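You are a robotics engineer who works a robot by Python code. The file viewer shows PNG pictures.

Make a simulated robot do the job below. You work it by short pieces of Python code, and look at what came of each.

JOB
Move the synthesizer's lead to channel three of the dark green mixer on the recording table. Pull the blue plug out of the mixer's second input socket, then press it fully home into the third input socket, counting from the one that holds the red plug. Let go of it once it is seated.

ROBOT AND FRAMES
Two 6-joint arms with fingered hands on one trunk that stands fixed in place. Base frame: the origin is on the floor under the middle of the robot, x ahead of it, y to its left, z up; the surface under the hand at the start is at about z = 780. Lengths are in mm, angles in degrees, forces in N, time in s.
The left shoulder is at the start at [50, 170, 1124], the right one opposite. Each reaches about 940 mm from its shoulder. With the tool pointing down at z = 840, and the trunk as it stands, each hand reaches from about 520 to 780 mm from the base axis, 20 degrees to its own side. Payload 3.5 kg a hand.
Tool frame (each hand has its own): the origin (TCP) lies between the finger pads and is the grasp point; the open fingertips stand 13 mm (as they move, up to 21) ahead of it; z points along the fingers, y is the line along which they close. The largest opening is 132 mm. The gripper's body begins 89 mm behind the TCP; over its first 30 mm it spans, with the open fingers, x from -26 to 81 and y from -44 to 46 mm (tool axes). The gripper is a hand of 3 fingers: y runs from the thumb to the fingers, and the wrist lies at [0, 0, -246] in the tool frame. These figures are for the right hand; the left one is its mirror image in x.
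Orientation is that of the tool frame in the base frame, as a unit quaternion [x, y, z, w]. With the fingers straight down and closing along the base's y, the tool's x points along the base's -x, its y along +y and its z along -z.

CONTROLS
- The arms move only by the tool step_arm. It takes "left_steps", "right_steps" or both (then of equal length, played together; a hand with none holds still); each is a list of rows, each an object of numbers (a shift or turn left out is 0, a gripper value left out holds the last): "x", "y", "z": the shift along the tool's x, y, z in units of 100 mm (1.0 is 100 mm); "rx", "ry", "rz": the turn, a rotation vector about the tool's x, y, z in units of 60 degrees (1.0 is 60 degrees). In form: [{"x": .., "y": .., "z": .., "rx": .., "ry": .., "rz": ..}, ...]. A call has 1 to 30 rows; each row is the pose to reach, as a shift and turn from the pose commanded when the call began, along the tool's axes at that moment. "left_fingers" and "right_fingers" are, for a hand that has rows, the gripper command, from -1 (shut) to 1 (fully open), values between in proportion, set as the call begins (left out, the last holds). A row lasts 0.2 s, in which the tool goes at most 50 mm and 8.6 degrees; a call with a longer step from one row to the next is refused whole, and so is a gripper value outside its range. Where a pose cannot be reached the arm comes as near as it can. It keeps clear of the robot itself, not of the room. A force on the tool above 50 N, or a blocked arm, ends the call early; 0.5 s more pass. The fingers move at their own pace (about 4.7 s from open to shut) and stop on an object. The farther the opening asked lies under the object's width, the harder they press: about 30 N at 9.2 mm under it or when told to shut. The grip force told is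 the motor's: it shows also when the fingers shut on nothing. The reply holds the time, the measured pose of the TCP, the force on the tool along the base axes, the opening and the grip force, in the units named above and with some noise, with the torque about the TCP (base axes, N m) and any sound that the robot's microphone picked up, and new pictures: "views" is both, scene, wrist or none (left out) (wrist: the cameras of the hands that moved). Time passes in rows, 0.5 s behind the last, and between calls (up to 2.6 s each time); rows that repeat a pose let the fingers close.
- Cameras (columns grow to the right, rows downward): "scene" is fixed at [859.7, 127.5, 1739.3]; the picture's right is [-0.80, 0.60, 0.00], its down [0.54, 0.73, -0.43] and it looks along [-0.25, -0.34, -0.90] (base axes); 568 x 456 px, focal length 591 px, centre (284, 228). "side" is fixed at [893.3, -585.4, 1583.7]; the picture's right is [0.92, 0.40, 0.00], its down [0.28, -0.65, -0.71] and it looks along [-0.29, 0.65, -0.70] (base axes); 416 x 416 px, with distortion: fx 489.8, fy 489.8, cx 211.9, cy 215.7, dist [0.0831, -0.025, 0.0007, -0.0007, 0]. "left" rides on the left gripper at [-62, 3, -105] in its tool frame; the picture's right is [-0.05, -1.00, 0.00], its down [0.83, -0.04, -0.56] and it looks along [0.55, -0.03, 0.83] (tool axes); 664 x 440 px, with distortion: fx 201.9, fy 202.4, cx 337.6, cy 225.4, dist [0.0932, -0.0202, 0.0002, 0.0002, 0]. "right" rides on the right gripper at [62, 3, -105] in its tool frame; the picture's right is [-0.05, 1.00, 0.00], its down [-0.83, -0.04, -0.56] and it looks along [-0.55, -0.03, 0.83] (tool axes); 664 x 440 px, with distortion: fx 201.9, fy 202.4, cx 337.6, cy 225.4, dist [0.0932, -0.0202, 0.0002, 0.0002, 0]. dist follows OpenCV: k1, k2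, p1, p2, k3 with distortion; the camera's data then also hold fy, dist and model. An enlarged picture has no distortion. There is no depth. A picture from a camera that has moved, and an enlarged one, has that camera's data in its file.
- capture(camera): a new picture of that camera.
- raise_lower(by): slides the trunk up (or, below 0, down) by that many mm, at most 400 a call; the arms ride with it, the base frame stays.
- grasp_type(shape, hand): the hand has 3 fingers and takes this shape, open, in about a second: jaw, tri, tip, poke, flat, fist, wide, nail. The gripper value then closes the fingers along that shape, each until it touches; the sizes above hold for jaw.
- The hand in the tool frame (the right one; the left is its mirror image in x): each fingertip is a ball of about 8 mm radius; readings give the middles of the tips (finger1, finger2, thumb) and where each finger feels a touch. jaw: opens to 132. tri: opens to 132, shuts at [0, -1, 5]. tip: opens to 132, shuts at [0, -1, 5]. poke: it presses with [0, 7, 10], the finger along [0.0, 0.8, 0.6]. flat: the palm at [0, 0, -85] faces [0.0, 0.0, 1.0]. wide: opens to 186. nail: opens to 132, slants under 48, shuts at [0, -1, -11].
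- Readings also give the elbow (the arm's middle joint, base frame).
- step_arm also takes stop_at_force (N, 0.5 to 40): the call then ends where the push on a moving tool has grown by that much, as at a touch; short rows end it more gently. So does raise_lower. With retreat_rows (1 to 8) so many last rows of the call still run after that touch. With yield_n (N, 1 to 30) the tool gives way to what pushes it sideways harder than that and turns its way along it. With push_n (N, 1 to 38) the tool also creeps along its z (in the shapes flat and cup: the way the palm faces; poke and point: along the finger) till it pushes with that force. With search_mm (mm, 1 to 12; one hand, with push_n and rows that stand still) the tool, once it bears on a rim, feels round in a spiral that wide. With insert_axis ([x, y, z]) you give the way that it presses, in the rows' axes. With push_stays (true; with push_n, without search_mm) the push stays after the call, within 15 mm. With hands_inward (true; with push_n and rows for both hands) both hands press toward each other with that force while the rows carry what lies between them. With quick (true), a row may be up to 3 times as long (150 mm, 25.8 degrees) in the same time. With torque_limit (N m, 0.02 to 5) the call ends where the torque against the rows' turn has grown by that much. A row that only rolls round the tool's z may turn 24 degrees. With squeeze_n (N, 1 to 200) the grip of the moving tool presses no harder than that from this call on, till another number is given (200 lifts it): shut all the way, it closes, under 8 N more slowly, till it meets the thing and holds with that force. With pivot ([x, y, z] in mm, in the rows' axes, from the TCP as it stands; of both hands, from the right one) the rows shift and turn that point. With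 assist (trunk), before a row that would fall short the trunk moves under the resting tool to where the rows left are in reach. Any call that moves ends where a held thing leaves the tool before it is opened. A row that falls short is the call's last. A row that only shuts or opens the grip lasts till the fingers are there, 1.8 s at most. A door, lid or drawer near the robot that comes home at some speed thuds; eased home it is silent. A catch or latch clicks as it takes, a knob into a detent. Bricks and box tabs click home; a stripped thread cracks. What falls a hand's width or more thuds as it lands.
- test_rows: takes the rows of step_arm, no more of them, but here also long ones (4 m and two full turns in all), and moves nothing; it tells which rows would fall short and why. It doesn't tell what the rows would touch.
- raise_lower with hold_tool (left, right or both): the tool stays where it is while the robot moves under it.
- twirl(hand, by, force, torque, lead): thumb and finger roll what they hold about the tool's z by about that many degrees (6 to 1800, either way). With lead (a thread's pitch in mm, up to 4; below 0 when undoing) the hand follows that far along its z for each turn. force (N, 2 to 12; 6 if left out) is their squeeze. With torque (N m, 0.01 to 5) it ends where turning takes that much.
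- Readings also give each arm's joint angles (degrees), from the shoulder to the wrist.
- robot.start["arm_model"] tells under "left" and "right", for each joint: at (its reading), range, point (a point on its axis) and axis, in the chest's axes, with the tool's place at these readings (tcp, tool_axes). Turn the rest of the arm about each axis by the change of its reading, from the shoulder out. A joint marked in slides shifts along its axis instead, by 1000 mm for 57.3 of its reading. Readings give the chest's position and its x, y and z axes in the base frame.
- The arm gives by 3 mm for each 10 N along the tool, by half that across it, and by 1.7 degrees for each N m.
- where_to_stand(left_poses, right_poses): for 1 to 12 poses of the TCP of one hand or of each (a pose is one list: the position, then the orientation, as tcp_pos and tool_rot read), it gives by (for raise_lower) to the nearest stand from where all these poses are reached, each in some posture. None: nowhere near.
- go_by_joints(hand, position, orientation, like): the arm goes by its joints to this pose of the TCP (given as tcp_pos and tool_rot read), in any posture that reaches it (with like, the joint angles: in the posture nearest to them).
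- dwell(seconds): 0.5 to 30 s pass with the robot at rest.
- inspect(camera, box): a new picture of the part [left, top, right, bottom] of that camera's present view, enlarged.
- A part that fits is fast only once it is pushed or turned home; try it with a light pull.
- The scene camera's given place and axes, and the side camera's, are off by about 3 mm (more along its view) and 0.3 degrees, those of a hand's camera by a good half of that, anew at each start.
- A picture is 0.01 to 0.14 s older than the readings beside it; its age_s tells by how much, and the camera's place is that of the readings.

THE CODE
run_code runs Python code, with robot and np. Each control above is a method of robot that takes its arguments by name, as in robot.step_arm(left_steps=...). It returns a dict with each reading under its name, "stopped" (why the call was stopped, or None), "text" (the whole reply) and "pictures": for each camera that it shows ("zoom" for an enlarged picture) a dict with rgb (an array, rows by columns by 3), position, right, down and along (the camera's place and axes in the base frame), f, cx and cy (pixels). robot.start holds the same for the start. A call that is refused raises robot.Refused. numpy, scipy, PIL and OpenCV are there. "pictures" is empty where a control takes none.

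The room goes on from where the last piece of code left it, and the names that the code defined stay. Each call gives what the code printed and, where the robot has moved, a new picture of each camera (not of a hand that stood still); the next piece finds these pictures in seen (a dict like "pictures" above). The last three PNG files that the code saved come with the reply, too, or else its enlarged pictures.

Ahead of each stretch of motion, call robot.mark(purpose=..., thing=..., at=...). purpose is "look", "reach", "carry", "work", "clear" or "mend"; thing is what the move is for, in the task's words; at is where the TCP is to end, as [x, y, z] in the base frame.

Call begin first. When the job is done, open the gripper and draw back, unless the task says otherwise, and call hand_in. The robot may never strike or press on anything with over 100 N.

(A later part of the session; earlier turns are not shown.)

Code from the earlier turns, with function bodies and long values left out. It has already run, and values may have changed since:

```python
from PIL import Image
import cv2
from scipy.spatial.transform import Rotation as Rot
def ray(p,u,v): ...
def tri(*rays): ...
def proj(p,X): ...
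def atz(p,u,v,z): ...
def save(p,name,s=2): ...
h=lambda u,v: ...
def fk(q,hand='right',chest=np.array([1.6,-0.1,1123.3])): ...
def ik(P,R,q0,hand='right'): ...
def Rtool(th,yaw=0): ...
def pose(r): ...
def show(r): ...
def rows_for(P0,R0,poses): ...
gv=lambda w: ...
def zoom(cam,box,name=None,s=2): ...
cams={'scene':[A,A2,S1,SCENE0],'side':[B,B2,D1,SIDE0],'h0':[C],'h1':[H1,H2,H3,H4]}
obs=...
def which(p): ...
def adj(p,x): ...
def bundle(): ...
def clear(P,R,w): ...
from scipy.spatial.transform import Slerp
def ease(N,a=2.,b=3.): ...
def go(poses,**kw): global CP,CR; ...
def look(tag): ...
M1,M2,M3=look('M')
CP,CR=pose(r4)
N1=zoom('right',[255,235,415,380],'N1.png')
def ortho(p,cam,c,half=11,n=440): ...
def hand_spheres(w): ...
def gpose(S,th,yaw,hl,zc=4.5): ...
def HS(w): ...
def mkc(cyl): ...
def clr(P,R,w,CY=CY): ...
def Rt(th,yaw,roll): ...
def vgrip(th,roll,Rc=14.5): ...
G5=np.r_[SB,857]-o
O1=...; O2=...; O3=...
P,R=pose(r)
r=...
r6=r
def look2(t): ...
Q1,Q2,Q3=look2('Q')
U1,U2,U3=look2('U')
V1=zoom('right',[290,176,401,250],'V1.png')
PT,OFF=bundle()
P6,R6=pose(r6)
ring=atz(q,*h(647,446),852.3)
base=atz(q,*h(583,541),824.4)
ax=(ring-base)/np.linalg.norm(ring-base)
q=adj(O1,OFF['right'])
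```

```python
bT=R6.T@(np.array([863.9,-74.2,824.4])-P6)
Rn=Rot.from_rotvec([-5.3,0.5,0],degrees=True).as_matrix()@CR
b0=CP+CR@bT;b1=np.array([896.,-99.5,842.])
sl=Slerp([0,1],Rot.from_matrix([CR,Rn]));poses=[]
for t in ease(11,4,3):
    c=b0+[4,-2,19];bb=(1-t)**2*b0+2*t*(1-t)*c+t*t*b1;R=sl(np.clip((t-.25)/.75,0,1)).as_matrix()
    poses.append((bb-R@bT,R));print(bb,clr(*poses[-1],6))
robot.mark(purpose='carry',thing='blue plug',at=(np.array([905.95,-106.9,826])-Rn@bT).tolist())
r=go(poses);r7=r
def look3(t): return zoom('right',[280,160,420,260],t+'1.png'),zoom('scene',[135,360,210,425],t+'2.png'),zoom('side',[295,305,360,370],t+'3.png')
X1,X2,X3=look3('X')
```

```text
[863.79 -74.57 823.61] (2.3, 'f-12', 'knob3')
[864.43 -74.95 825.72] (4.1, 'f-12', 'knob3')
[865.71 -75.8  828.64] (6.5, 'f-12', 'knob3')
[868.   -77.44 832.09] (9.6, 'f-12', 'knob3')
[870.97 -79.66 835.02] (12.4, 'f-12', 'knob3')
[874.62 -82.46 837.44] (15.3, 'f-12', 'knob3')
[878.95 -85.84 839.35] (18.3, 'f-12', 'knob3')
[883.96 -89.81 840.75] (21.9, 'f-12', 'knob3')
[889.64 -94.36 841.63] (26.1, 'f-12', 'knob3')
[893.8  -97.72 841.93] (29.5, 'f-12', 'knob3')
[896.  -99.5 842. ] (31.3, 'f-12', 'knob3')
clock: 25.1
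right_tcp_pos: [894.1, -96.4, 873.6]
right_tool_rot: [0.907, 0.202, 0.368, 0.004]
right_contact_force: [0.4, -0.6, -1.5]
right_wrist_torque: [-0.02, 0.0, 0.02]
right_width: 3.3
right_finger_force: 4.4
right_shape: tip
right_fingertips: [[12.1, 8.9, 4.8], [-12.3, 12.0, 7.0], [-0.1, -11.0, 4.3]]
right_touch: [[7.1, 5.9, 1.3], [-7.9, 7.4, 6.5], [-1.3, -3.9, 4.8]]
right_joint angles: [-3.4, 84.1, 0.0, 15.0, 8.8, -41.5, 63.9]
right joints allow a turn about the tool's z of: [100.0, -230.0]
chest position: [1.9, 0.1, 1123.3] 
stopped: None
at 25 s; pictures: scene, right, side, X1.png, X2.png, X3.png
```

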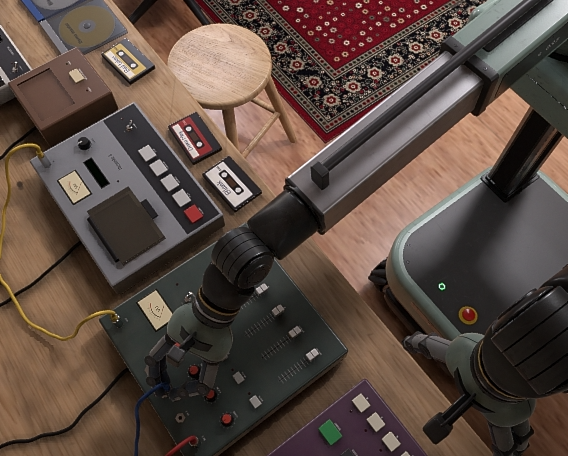

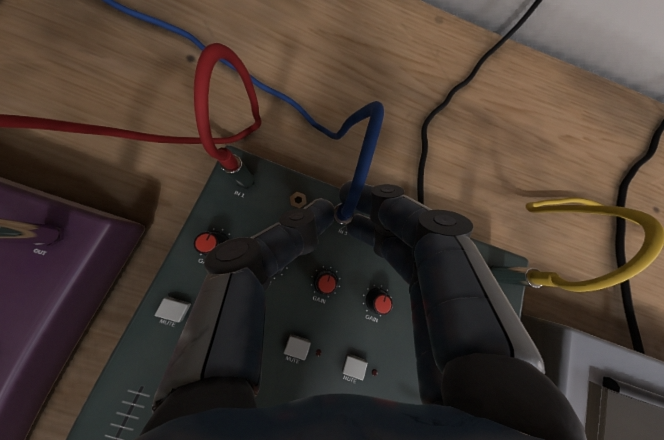

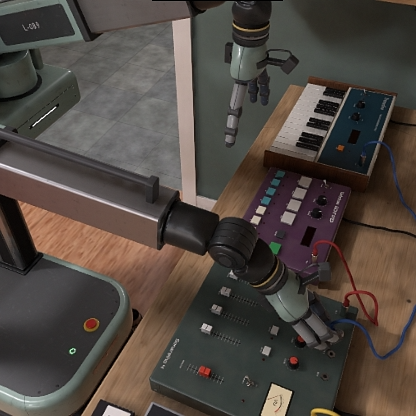

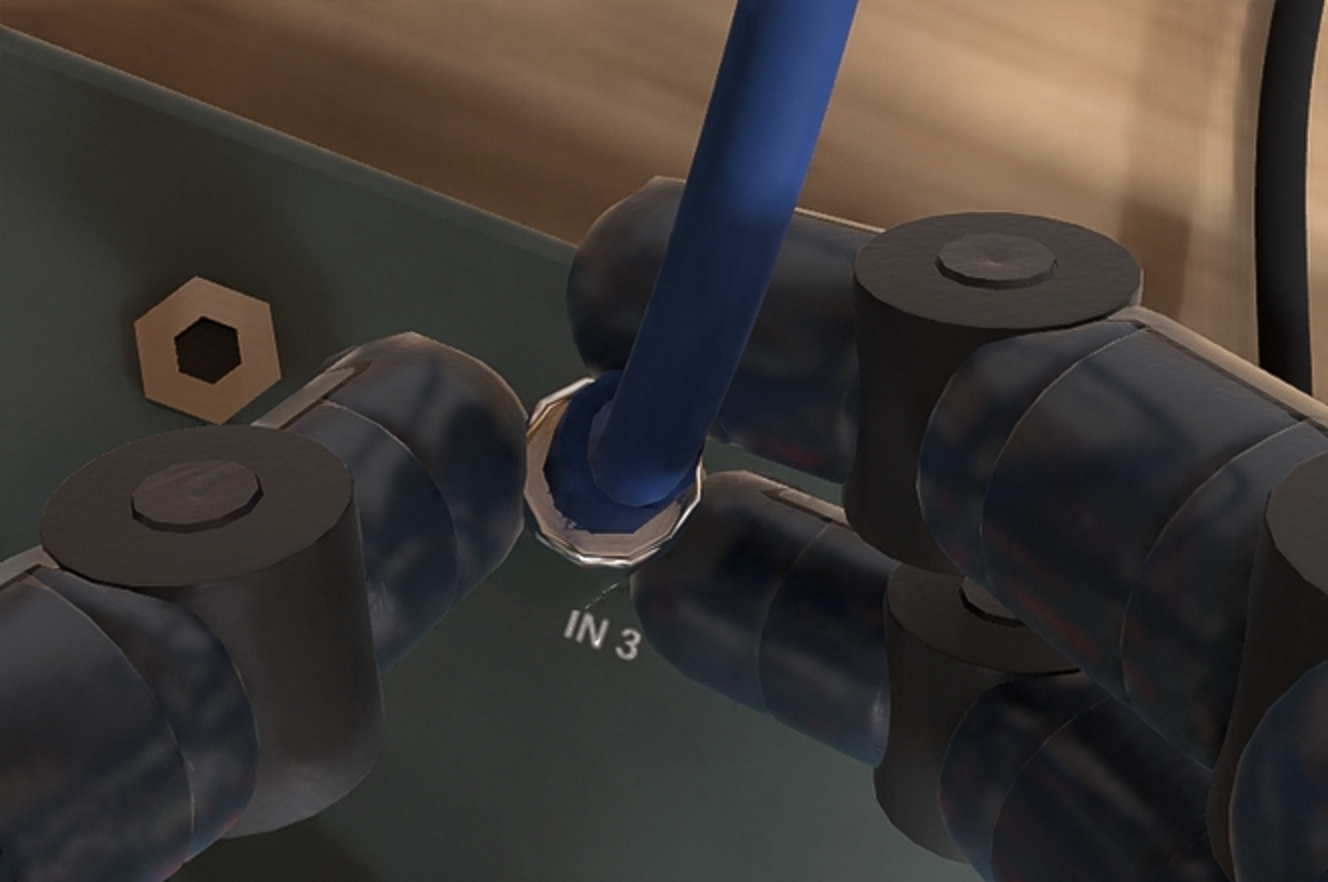

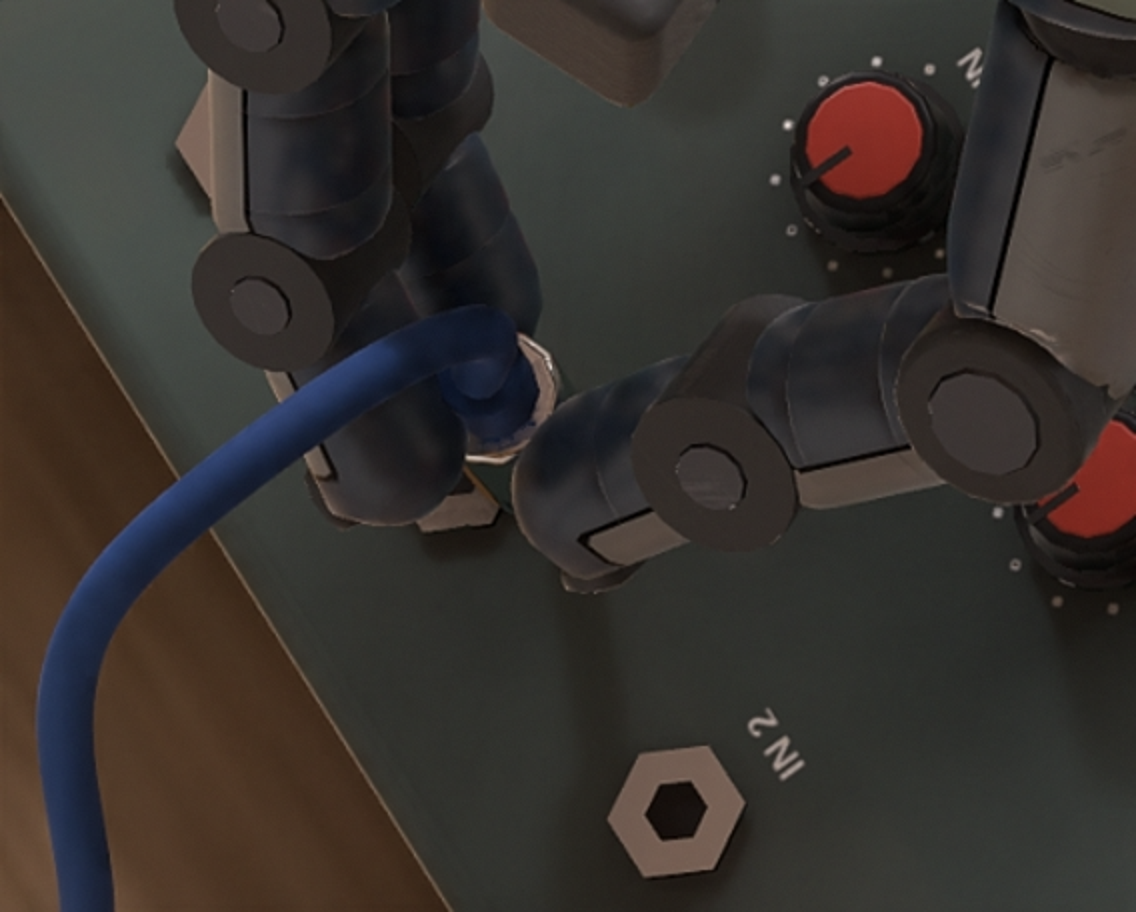

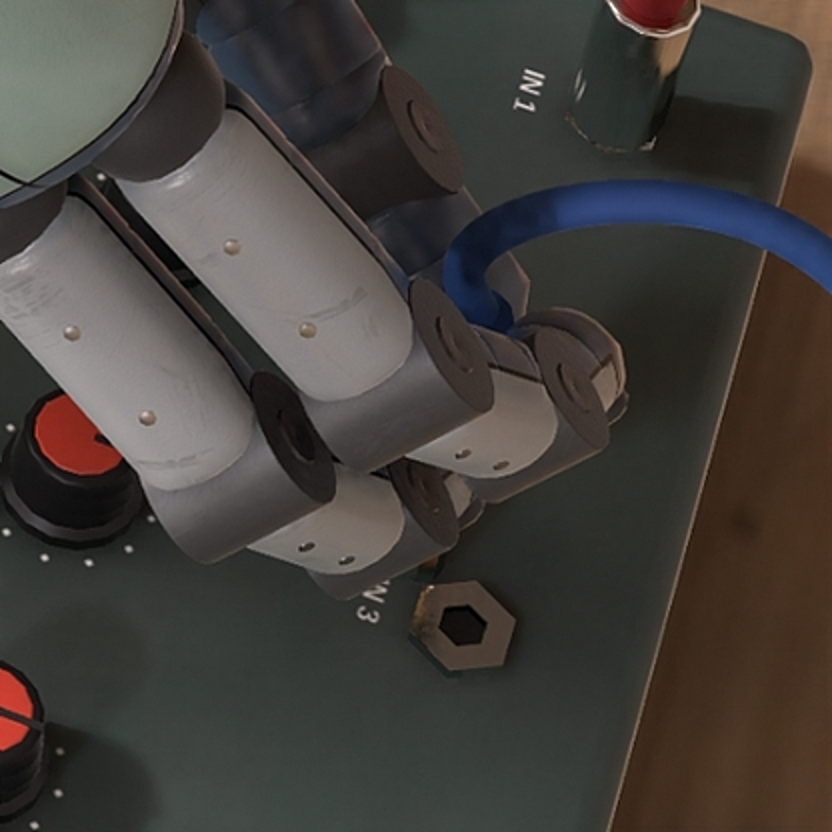

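```python
P7,R7=pose(r7)
bp=P7+R7@bT;print(bp)
def enh(p,name,box=None,g=0.6,pts=(),cam=None,s=2):
    im=(255*(p['rgb']/255.)**g).astype(np.uint8);im=cv2.resize(im,None,fx=s,fy=s,interpolation=cv2.INTER_CUBIC)
    for X in pts:
        u=proj(adj(p,OFF[cam]),X)*s;cv2.circle(im,(int(u[0]),int(u[1])),2,(255,255,0),-1)
    Image.fromarray(im).save(name)
circ=lambda c,r=6.6:[np.array(c)+[r*np.cos(a),r*np.sin(a),0] for a in np.linspace(0,2*np.pi,16,endpoint=False)]
Y3=zoom('side',[316,336,342,362]);enh(Y3,'Y3.png',pts=[bp-[0,0,k] for k in (0,5,10,15,18.5)],cam='side')
Y1=zoom('right',[305,190,380,240]);enh(Y1,'Y1.png',pts=circ(bp)+circ(bp+[0,0,28]),cam='right')
Y2=zoom('scene',[156,377,186,401]);enh(Y2,'Y2.png',pts=circ(bp)+circ(bp+[0,0,28]),cam='scene')
```

```text
[897.83 -99.52 842.73]
at 25 s; pictures: Y3.png, Y1.png, Y2.png
```

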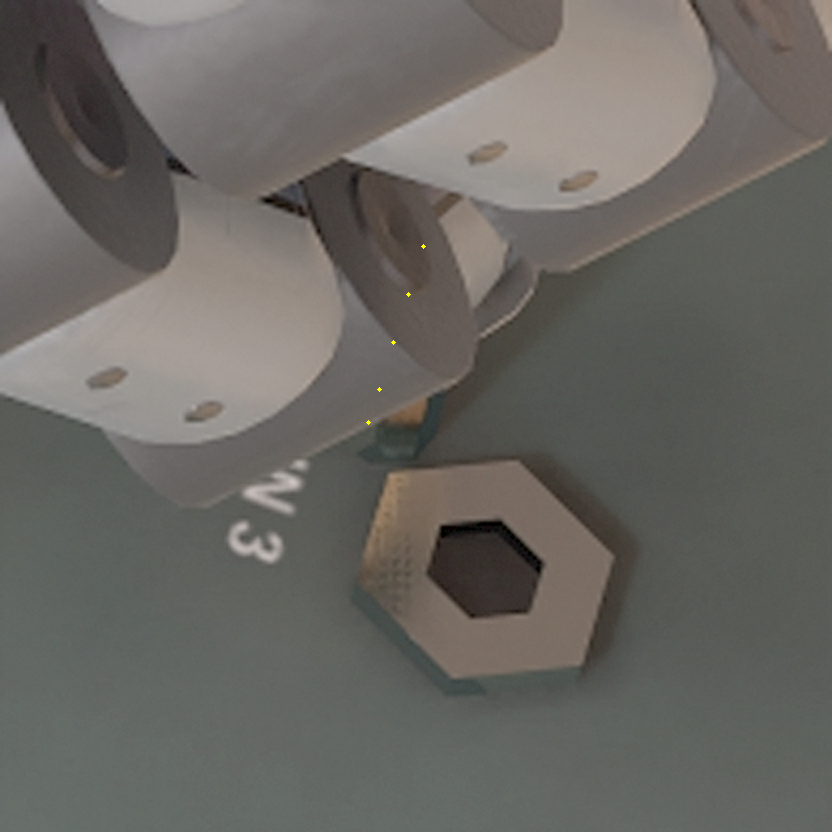

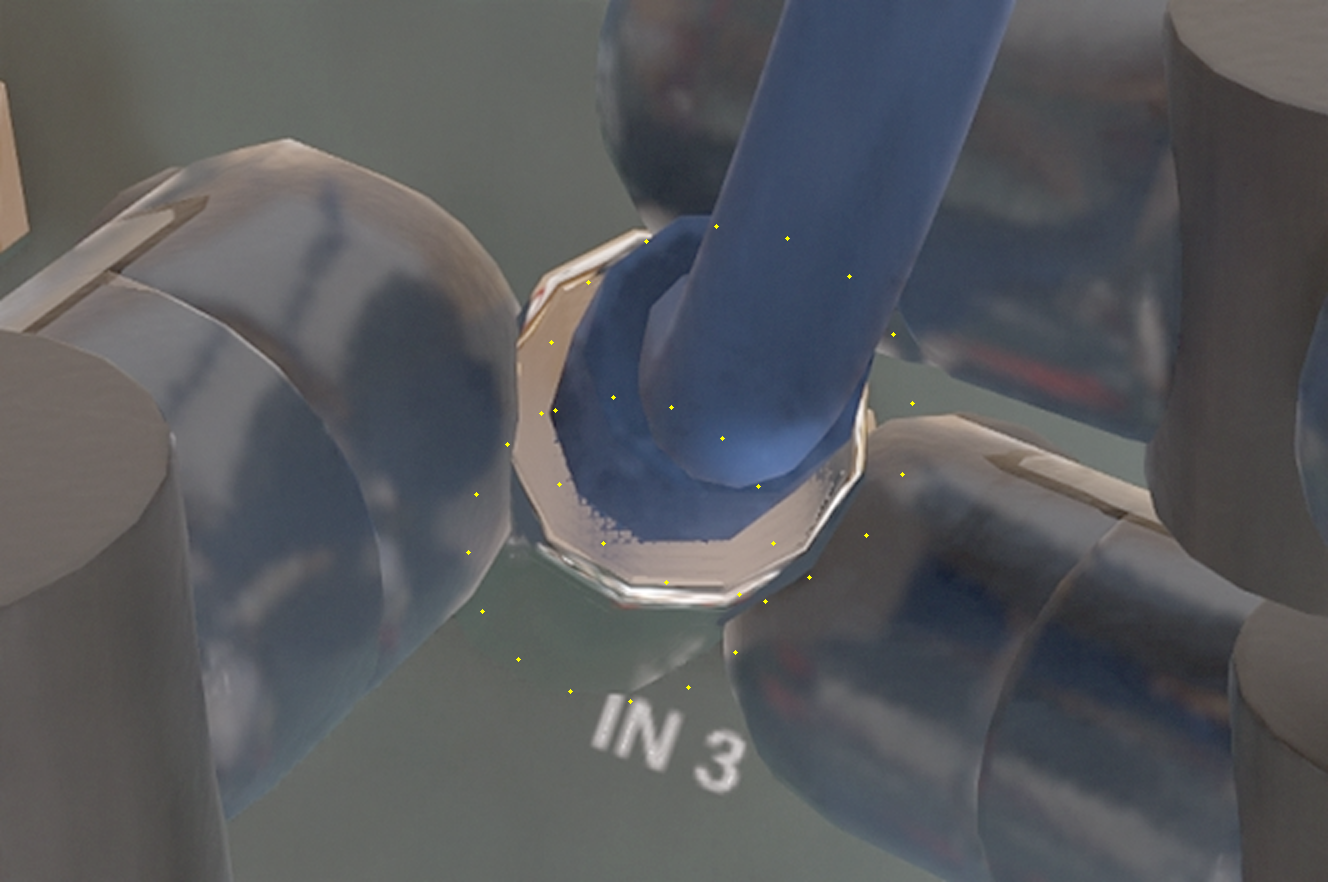

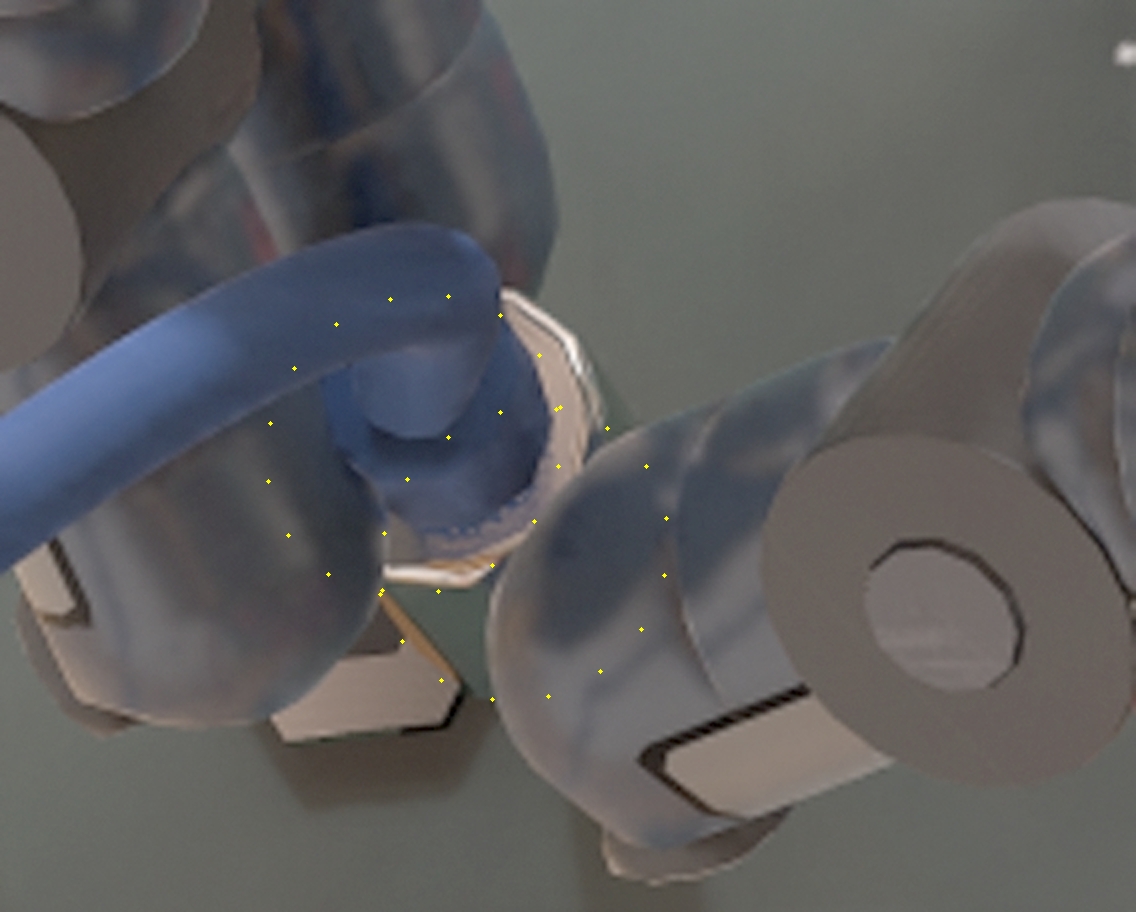

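```python
ringp=bp+[-1.3,0.6,28];basep=bp+[0.3,0.0,0]
bT=R7.T@(basep-P7);rT=R7.T@(ringp-P7)
dR=Rot.from_rotvec([0,0,-5],degrees=True).as_matrix()@Rot.from_rotvec([0.8,2.2,0],degrees=True).as_matrix()
Rn=dR@CR
IN3=PT['in3'].copy()
print(ik(np.r_[IN3[:2],818]-Rn@bT,Rn,r7['right_joint angles'])[0])
b0=CP+CR@bT;print(b0,basep)
b1=np.r_[IN3[:2],845.]+(b0-basep)*[0.7,1,0]
sl=Slerp([0,1],Rot.from_matrix([CR,Rn]));poses=[]
for t in ease(6,2,3):
    bb=b0+(b1-b0)*[t,t,min(1,2.5*t)];R=sl(min(t,1)).as_matrix();poses.append((bb-R@bT,R))
t=robot.test_rows(right_steps=rows_for(CP,CR,poses+[(poses[-1][0]-[0,0,30],Rn)]))['text'];print(t)
if 'every row is in reach' in t:
    robot.mark(purpose='carry',thing='blue plug',at=(np.r_[IN3[:2],826]-Rn@bT).tolist())
    r=go(poses);r8=r
def chk(r):
    P,R=pose(r);bb=P+R@bT;rr=P+R@rT;a=(rr-bb)/28;print('base',bb,'ring',rr,'tip',bb-16*a,'in3',IN3)
    y3=zoom('side',[316,334,346,364]);enh(y3,'Y3.png',pts=[bb-k*a for k in (0,5,10,16)],cam='side')
    y1=zoom('right',[275,175,395,255]);enh(y1,'Y1.png',pts=circ(bb)+circ(rr)+[PT['in2']],cam='right')
    y2=zoom('scene',[150,374,184,402]);enh(y2,'Y2.png',pts=circ(bb)+circ(rr),cam='scene')
    return y1,y2,y3
Z8=chk(r)
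```

```text
[ -3.53  82.61   0.    15.96   4.67 -41.6   71.67]
[896.3 -99.5 842. ] [898.13 -99.52 842.73]
every row is in reach
right fingertips at the last pose, as now bent (base frame): [[916.0, -108.0, 852.0], [901.0, -118.0, 837.0], [901.0, -92.0, 843.0]]
clock: 26.8
right_tcp_pos: [902.1, -103.4, 877.8]
right_tool_rot: [0.922, 0.159, 0.352, 0.01]
right_contact_force: [0.4, 0.2, -0.7]
right_wrist_torque: [-0.01, 0.03, 0.01]
right_width: 3.3
right_finger_force: 4.8
right_shape: tip
right_fingertips: [[12.1, 8.9, 4.8], [-12.3, 12.0, 7.0], [-0.1, -11.0, 4.3]]
right_touch: [[6.7, 5.5, 1.0], [-7.9, 7.0, 7.0], [-1.0, -3.9, 4.5]]
right_joint angles: [-3.6, 85.0, 0.0, 15.8, 4.3, -43.8, 72.2]
right joints allow a turn about the tool's z of: [100.0, -240.0]
chest position: [1.9, 0.1, 1123.3] 
stopped: None
base [ 904.7  -106.36  846.77] ring [ 904.19 -106.07  874.81] tip [ 904.99 -106.53  830.74] in3 [ 905.94 -106.87  826.11]
at 27 s; pictures: scene, right, side, Y3.png, Y1.png, Y2.png
```

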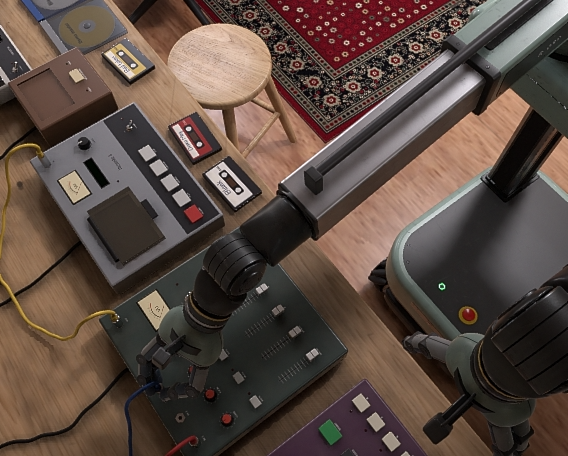

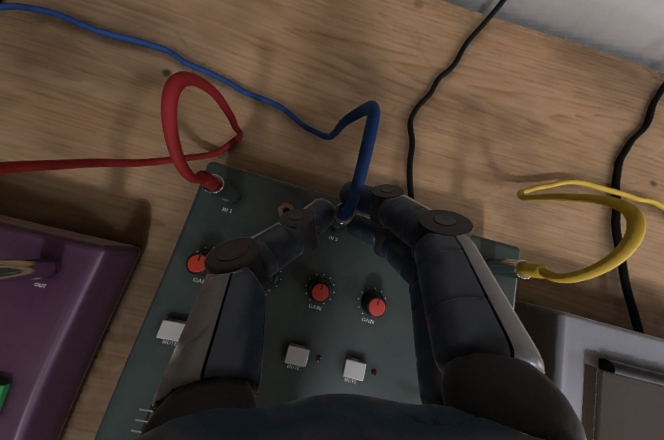

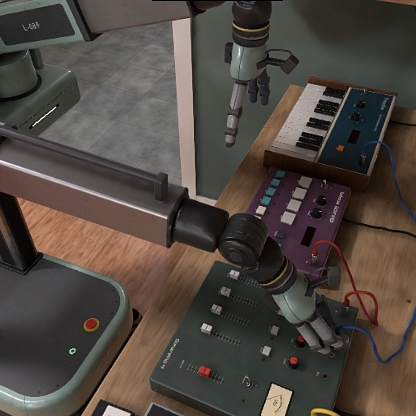

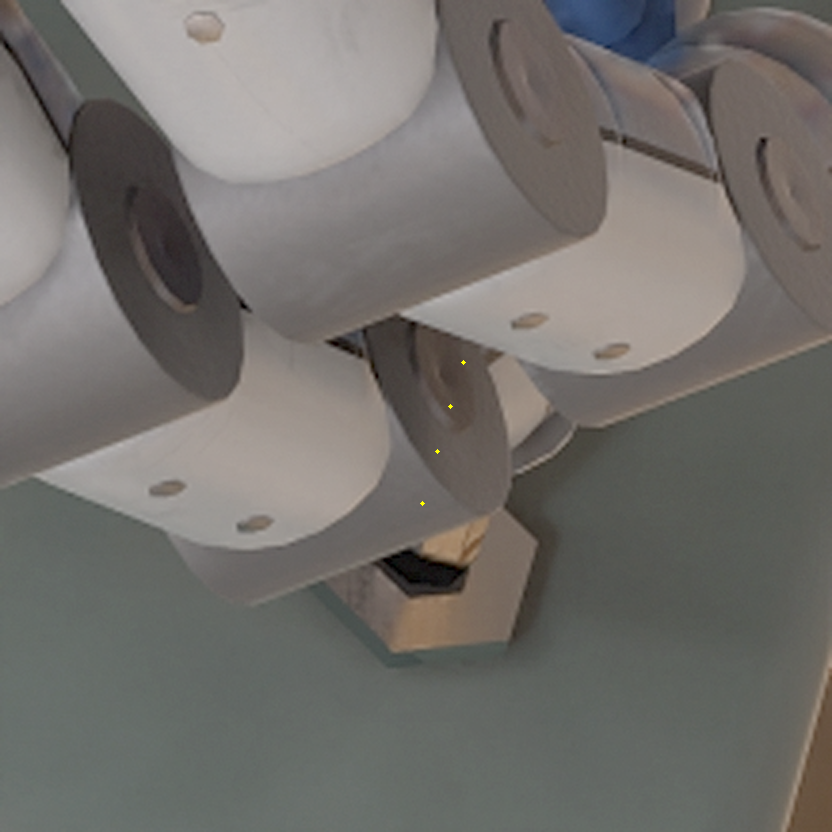

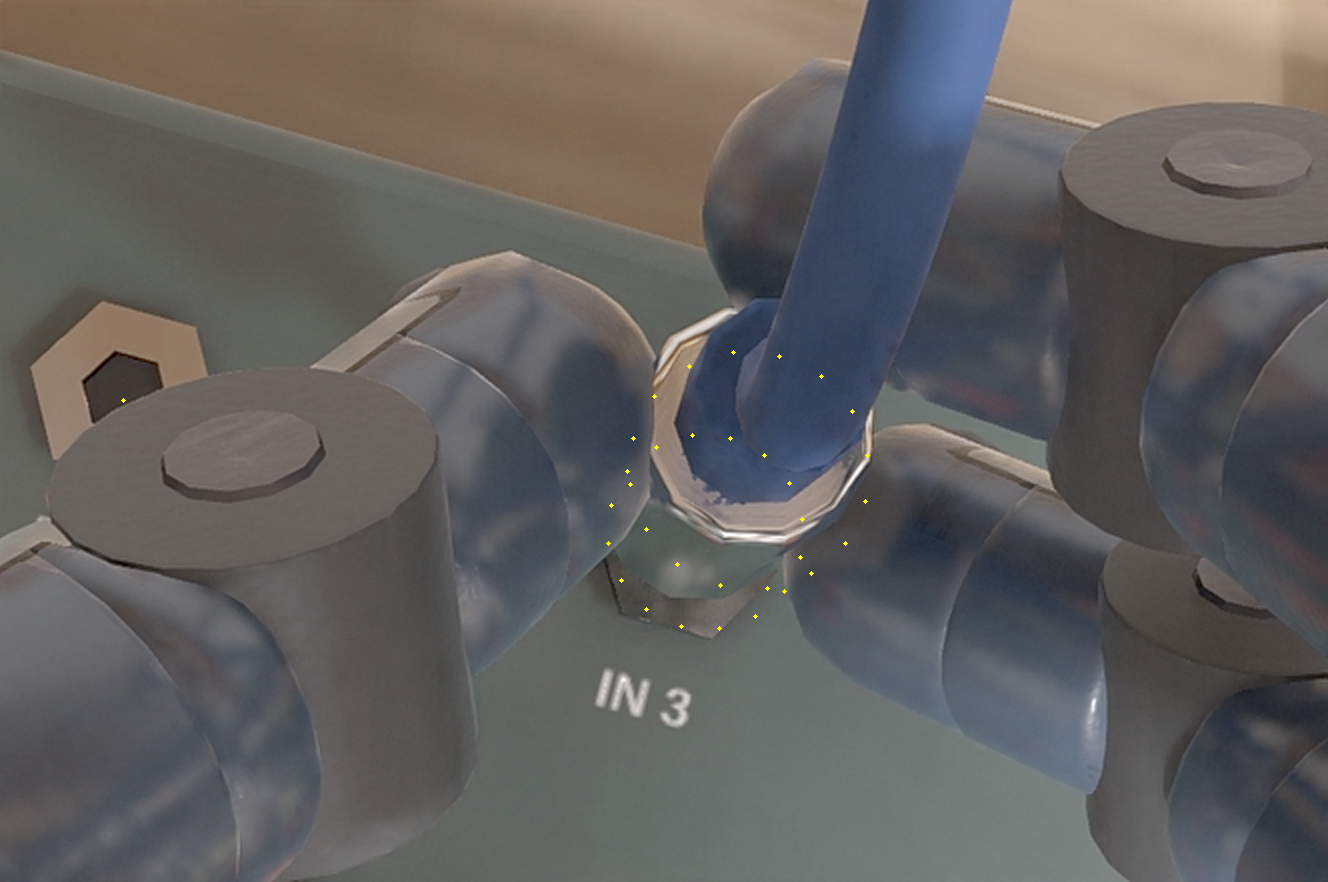

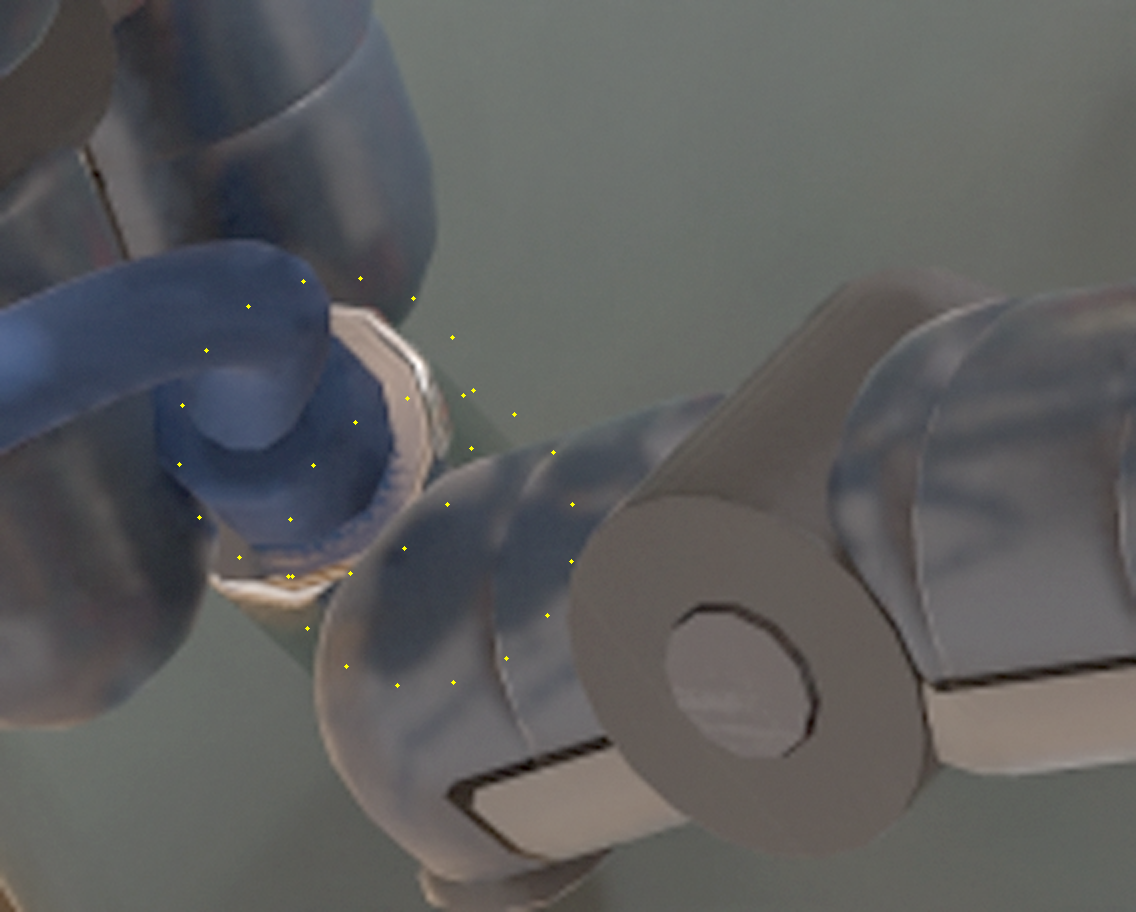

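```python
P8,R8=pose(r8)
robot.mark(purpose='work',thing='blue plug',at=(P8+[-0.7,-0.6,-21]).tolist())
C0=CP.copy();print(C0)
r=go([(C0+[-0.7,-0.6,-z],CR) for z in (1,3,6,9,12,14.5,16.5,18,19,20,21,22)],stop_at_force=3.5);r9=r
Z9=chk(r)
```

```text
[ 902.08 -103.92  876.04]
clock: 30.1
right_tcp_pos: [901.9, -104.1, 857.5]
right_tool_rot: [0.922, 0.159, 0.353, 0.011]
right_contact_force: [1.0, -0.8, 0.6]
right_wrist_torque: [-0.04, 0.02, 0.02]
right_width: 2.8
right_finger_force: 7.4
right_shape: tip
right_fingertips: [[11.8, 8.2, 4.7], [-12.3, 12.0, 7.0], [-0.1, -11.0, 4.3]]
right_touch: [[7.4, 6.2, 2.3], [-9.1, 7.1, 7.2], [-1.0, -4.2, 5.0]]
right_joint angles: [-3.6, 83.3, 0.0, 15.8, 4.4, -42.1, 71.9]
right joints allow a turn about the tool's z of: [100.0, -240.0]
chest position: [1.9, 0.1, 1123.3]
heard: snap
stopped in row 12 (right hand): the force on the tool changed by as much as was asked; the commanded pose now lies on the row's line, as far along as the tool got 
stopped: stopped in row 12 (right hand): the force on the tool changed by as much as was asked; the commanded pose now lies on the row's line, as far along as the tool got
base [ 904.56 -107.11  826.48] ring [ 903.99 -106.78  854.52] tip [ 904.89 -107.3   810.45] in3 [ 905.94 -106.87  826.11]
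at 30 s; pictures: scene, right, side, Y3.png, Y1.png, Y2.png
```

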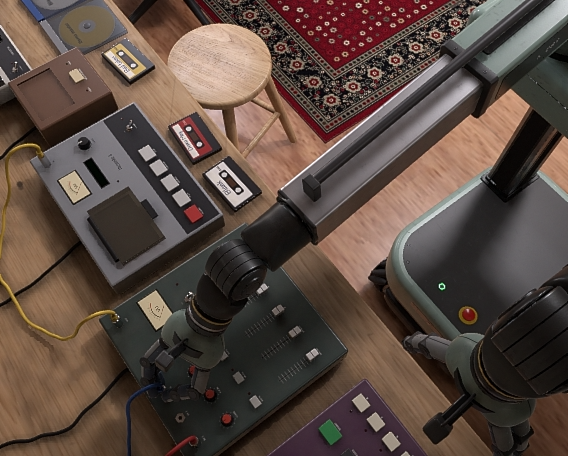

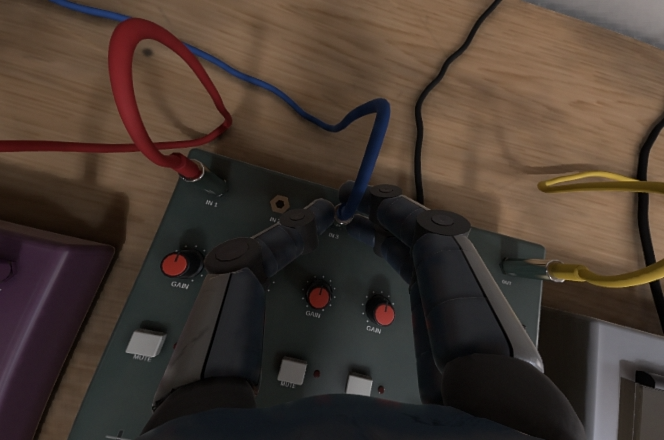

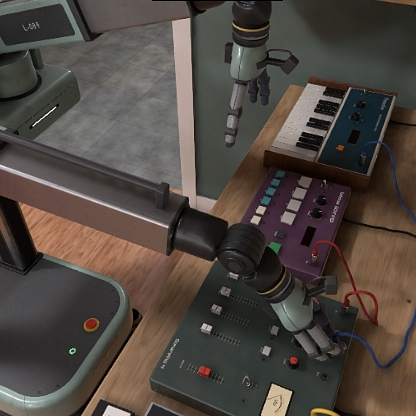

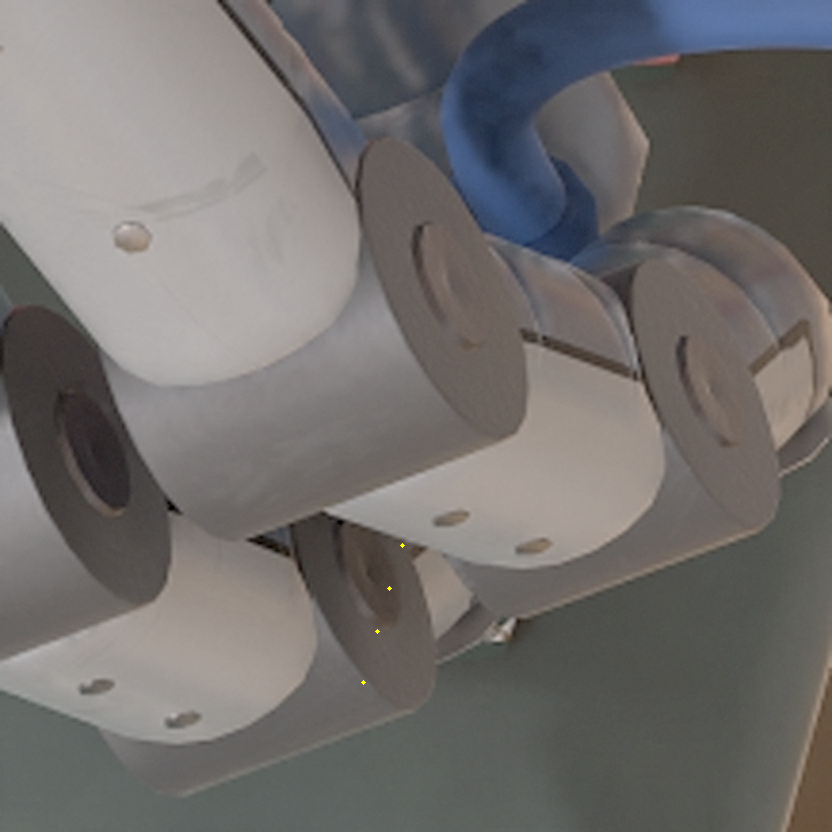

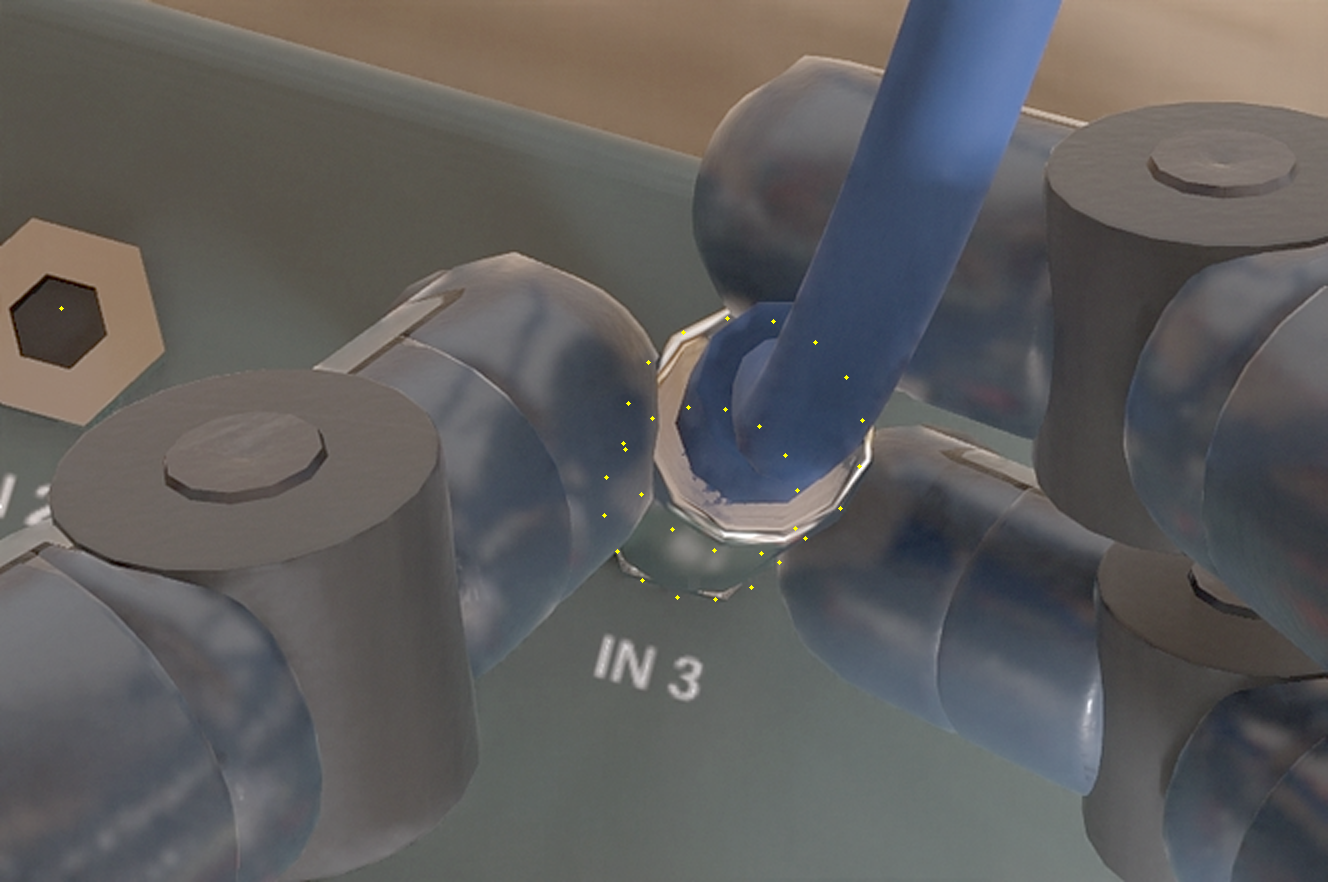

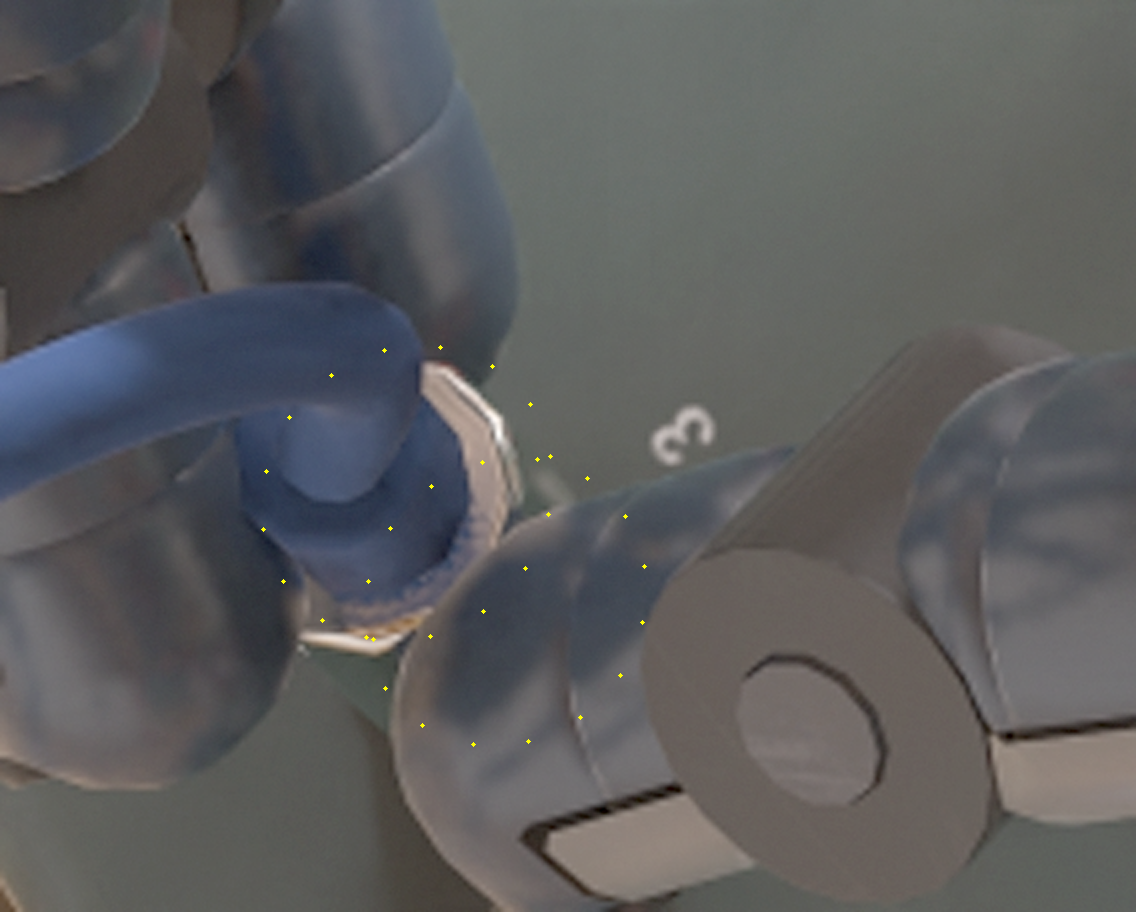

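```python
CP=pose(r9)[0];C1=CP.copy()
robot.mark(purpose='work',thing='blue plug',at=C1.tolist())
r=go([(C1+[0,0,-z],CR) for z in (0.8,1.6,2.2,2.2,2.2)],stop_at_force=9);r10=r
if not r['stopped']:
    r=go([(C1+[0,0,z],CR) for z in (-1,0,0.6,1.0,1.0,1.0)]);r11=r
Z11=chk(r)
```

```text
clock: 31.2
right_tcp_pos: [901.7, -104.2, 857.1]
right_tool_rot: [0.921, 0.159, 0.355, 0.011]
right_contact_force: [3.0, 0.2, 4.1]
right_mean force: [2.77, 0.24, 3.67]
right_wrist_torque: [0.01, -0.03, -0.01]
right_width: 2.8
right_finger_force: 7.0
right_shape: tip
right_fingertips: [[11.8, 8.2, 4.7], [-12.3, 12.0, 7.0], [-0.1, -11.0, 4.3]]
right_touch: [[6.7, 6.3, 3.6], [-8.5, 7.2, 7.7], [-1.9, -3.6, 4.8]]
right_joint angles: [-3.6, 83.2, 0.0, 15.8, 4.4, -41.8, 71.8]
right joints allow a turn about the tool's z of: [100.0, -240.0]
chest position: [1.7, 0.2, 1123.4] 
stopped: None
clock: 32.5
right_tcp_pos: [901.8, -104.0, 857.6]
right_tool_rot: [0.922, 0.159, 0.352, 0.011]
right_contact_force: [1.8, -2.2, 0.1]
right_mean force: [1.75, -1.08, -0.7]
right_wrist_torque: [0.0, -0.05, 0.01]
right_width: 2.8
right_finger_force: 7.0
right_shape: tip
right_fingertips: [[11.8, 8.2, 4.7], [-12.3, 12.0, 7.0], [-0.1, -11.0, 4.3]]
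right_touch: [[6.2, 5.7, 1.5], [-9.0, 7.9, 7.4], [-0.9, -4.3, 4.9]]
right_joint angles: [-3.6, 83.3, 0.0, 15.8, 4.3, -42.1, 71.9]
right joints allow a turn about the tool's z of: [100.0, -240.0]
chest position: [2.0, 0.0, 1123.3] 
stopped: None
base [ 904.41 -107.02  826.57] ring [ 903.89 -106.68  854.62] tip [ 904.71 -107.22  810.55] in3 [ 905.94 -106.87  826.11]
at 33 s; pictures: scene, side, Y3.png, Y1.png, Y2.png
```

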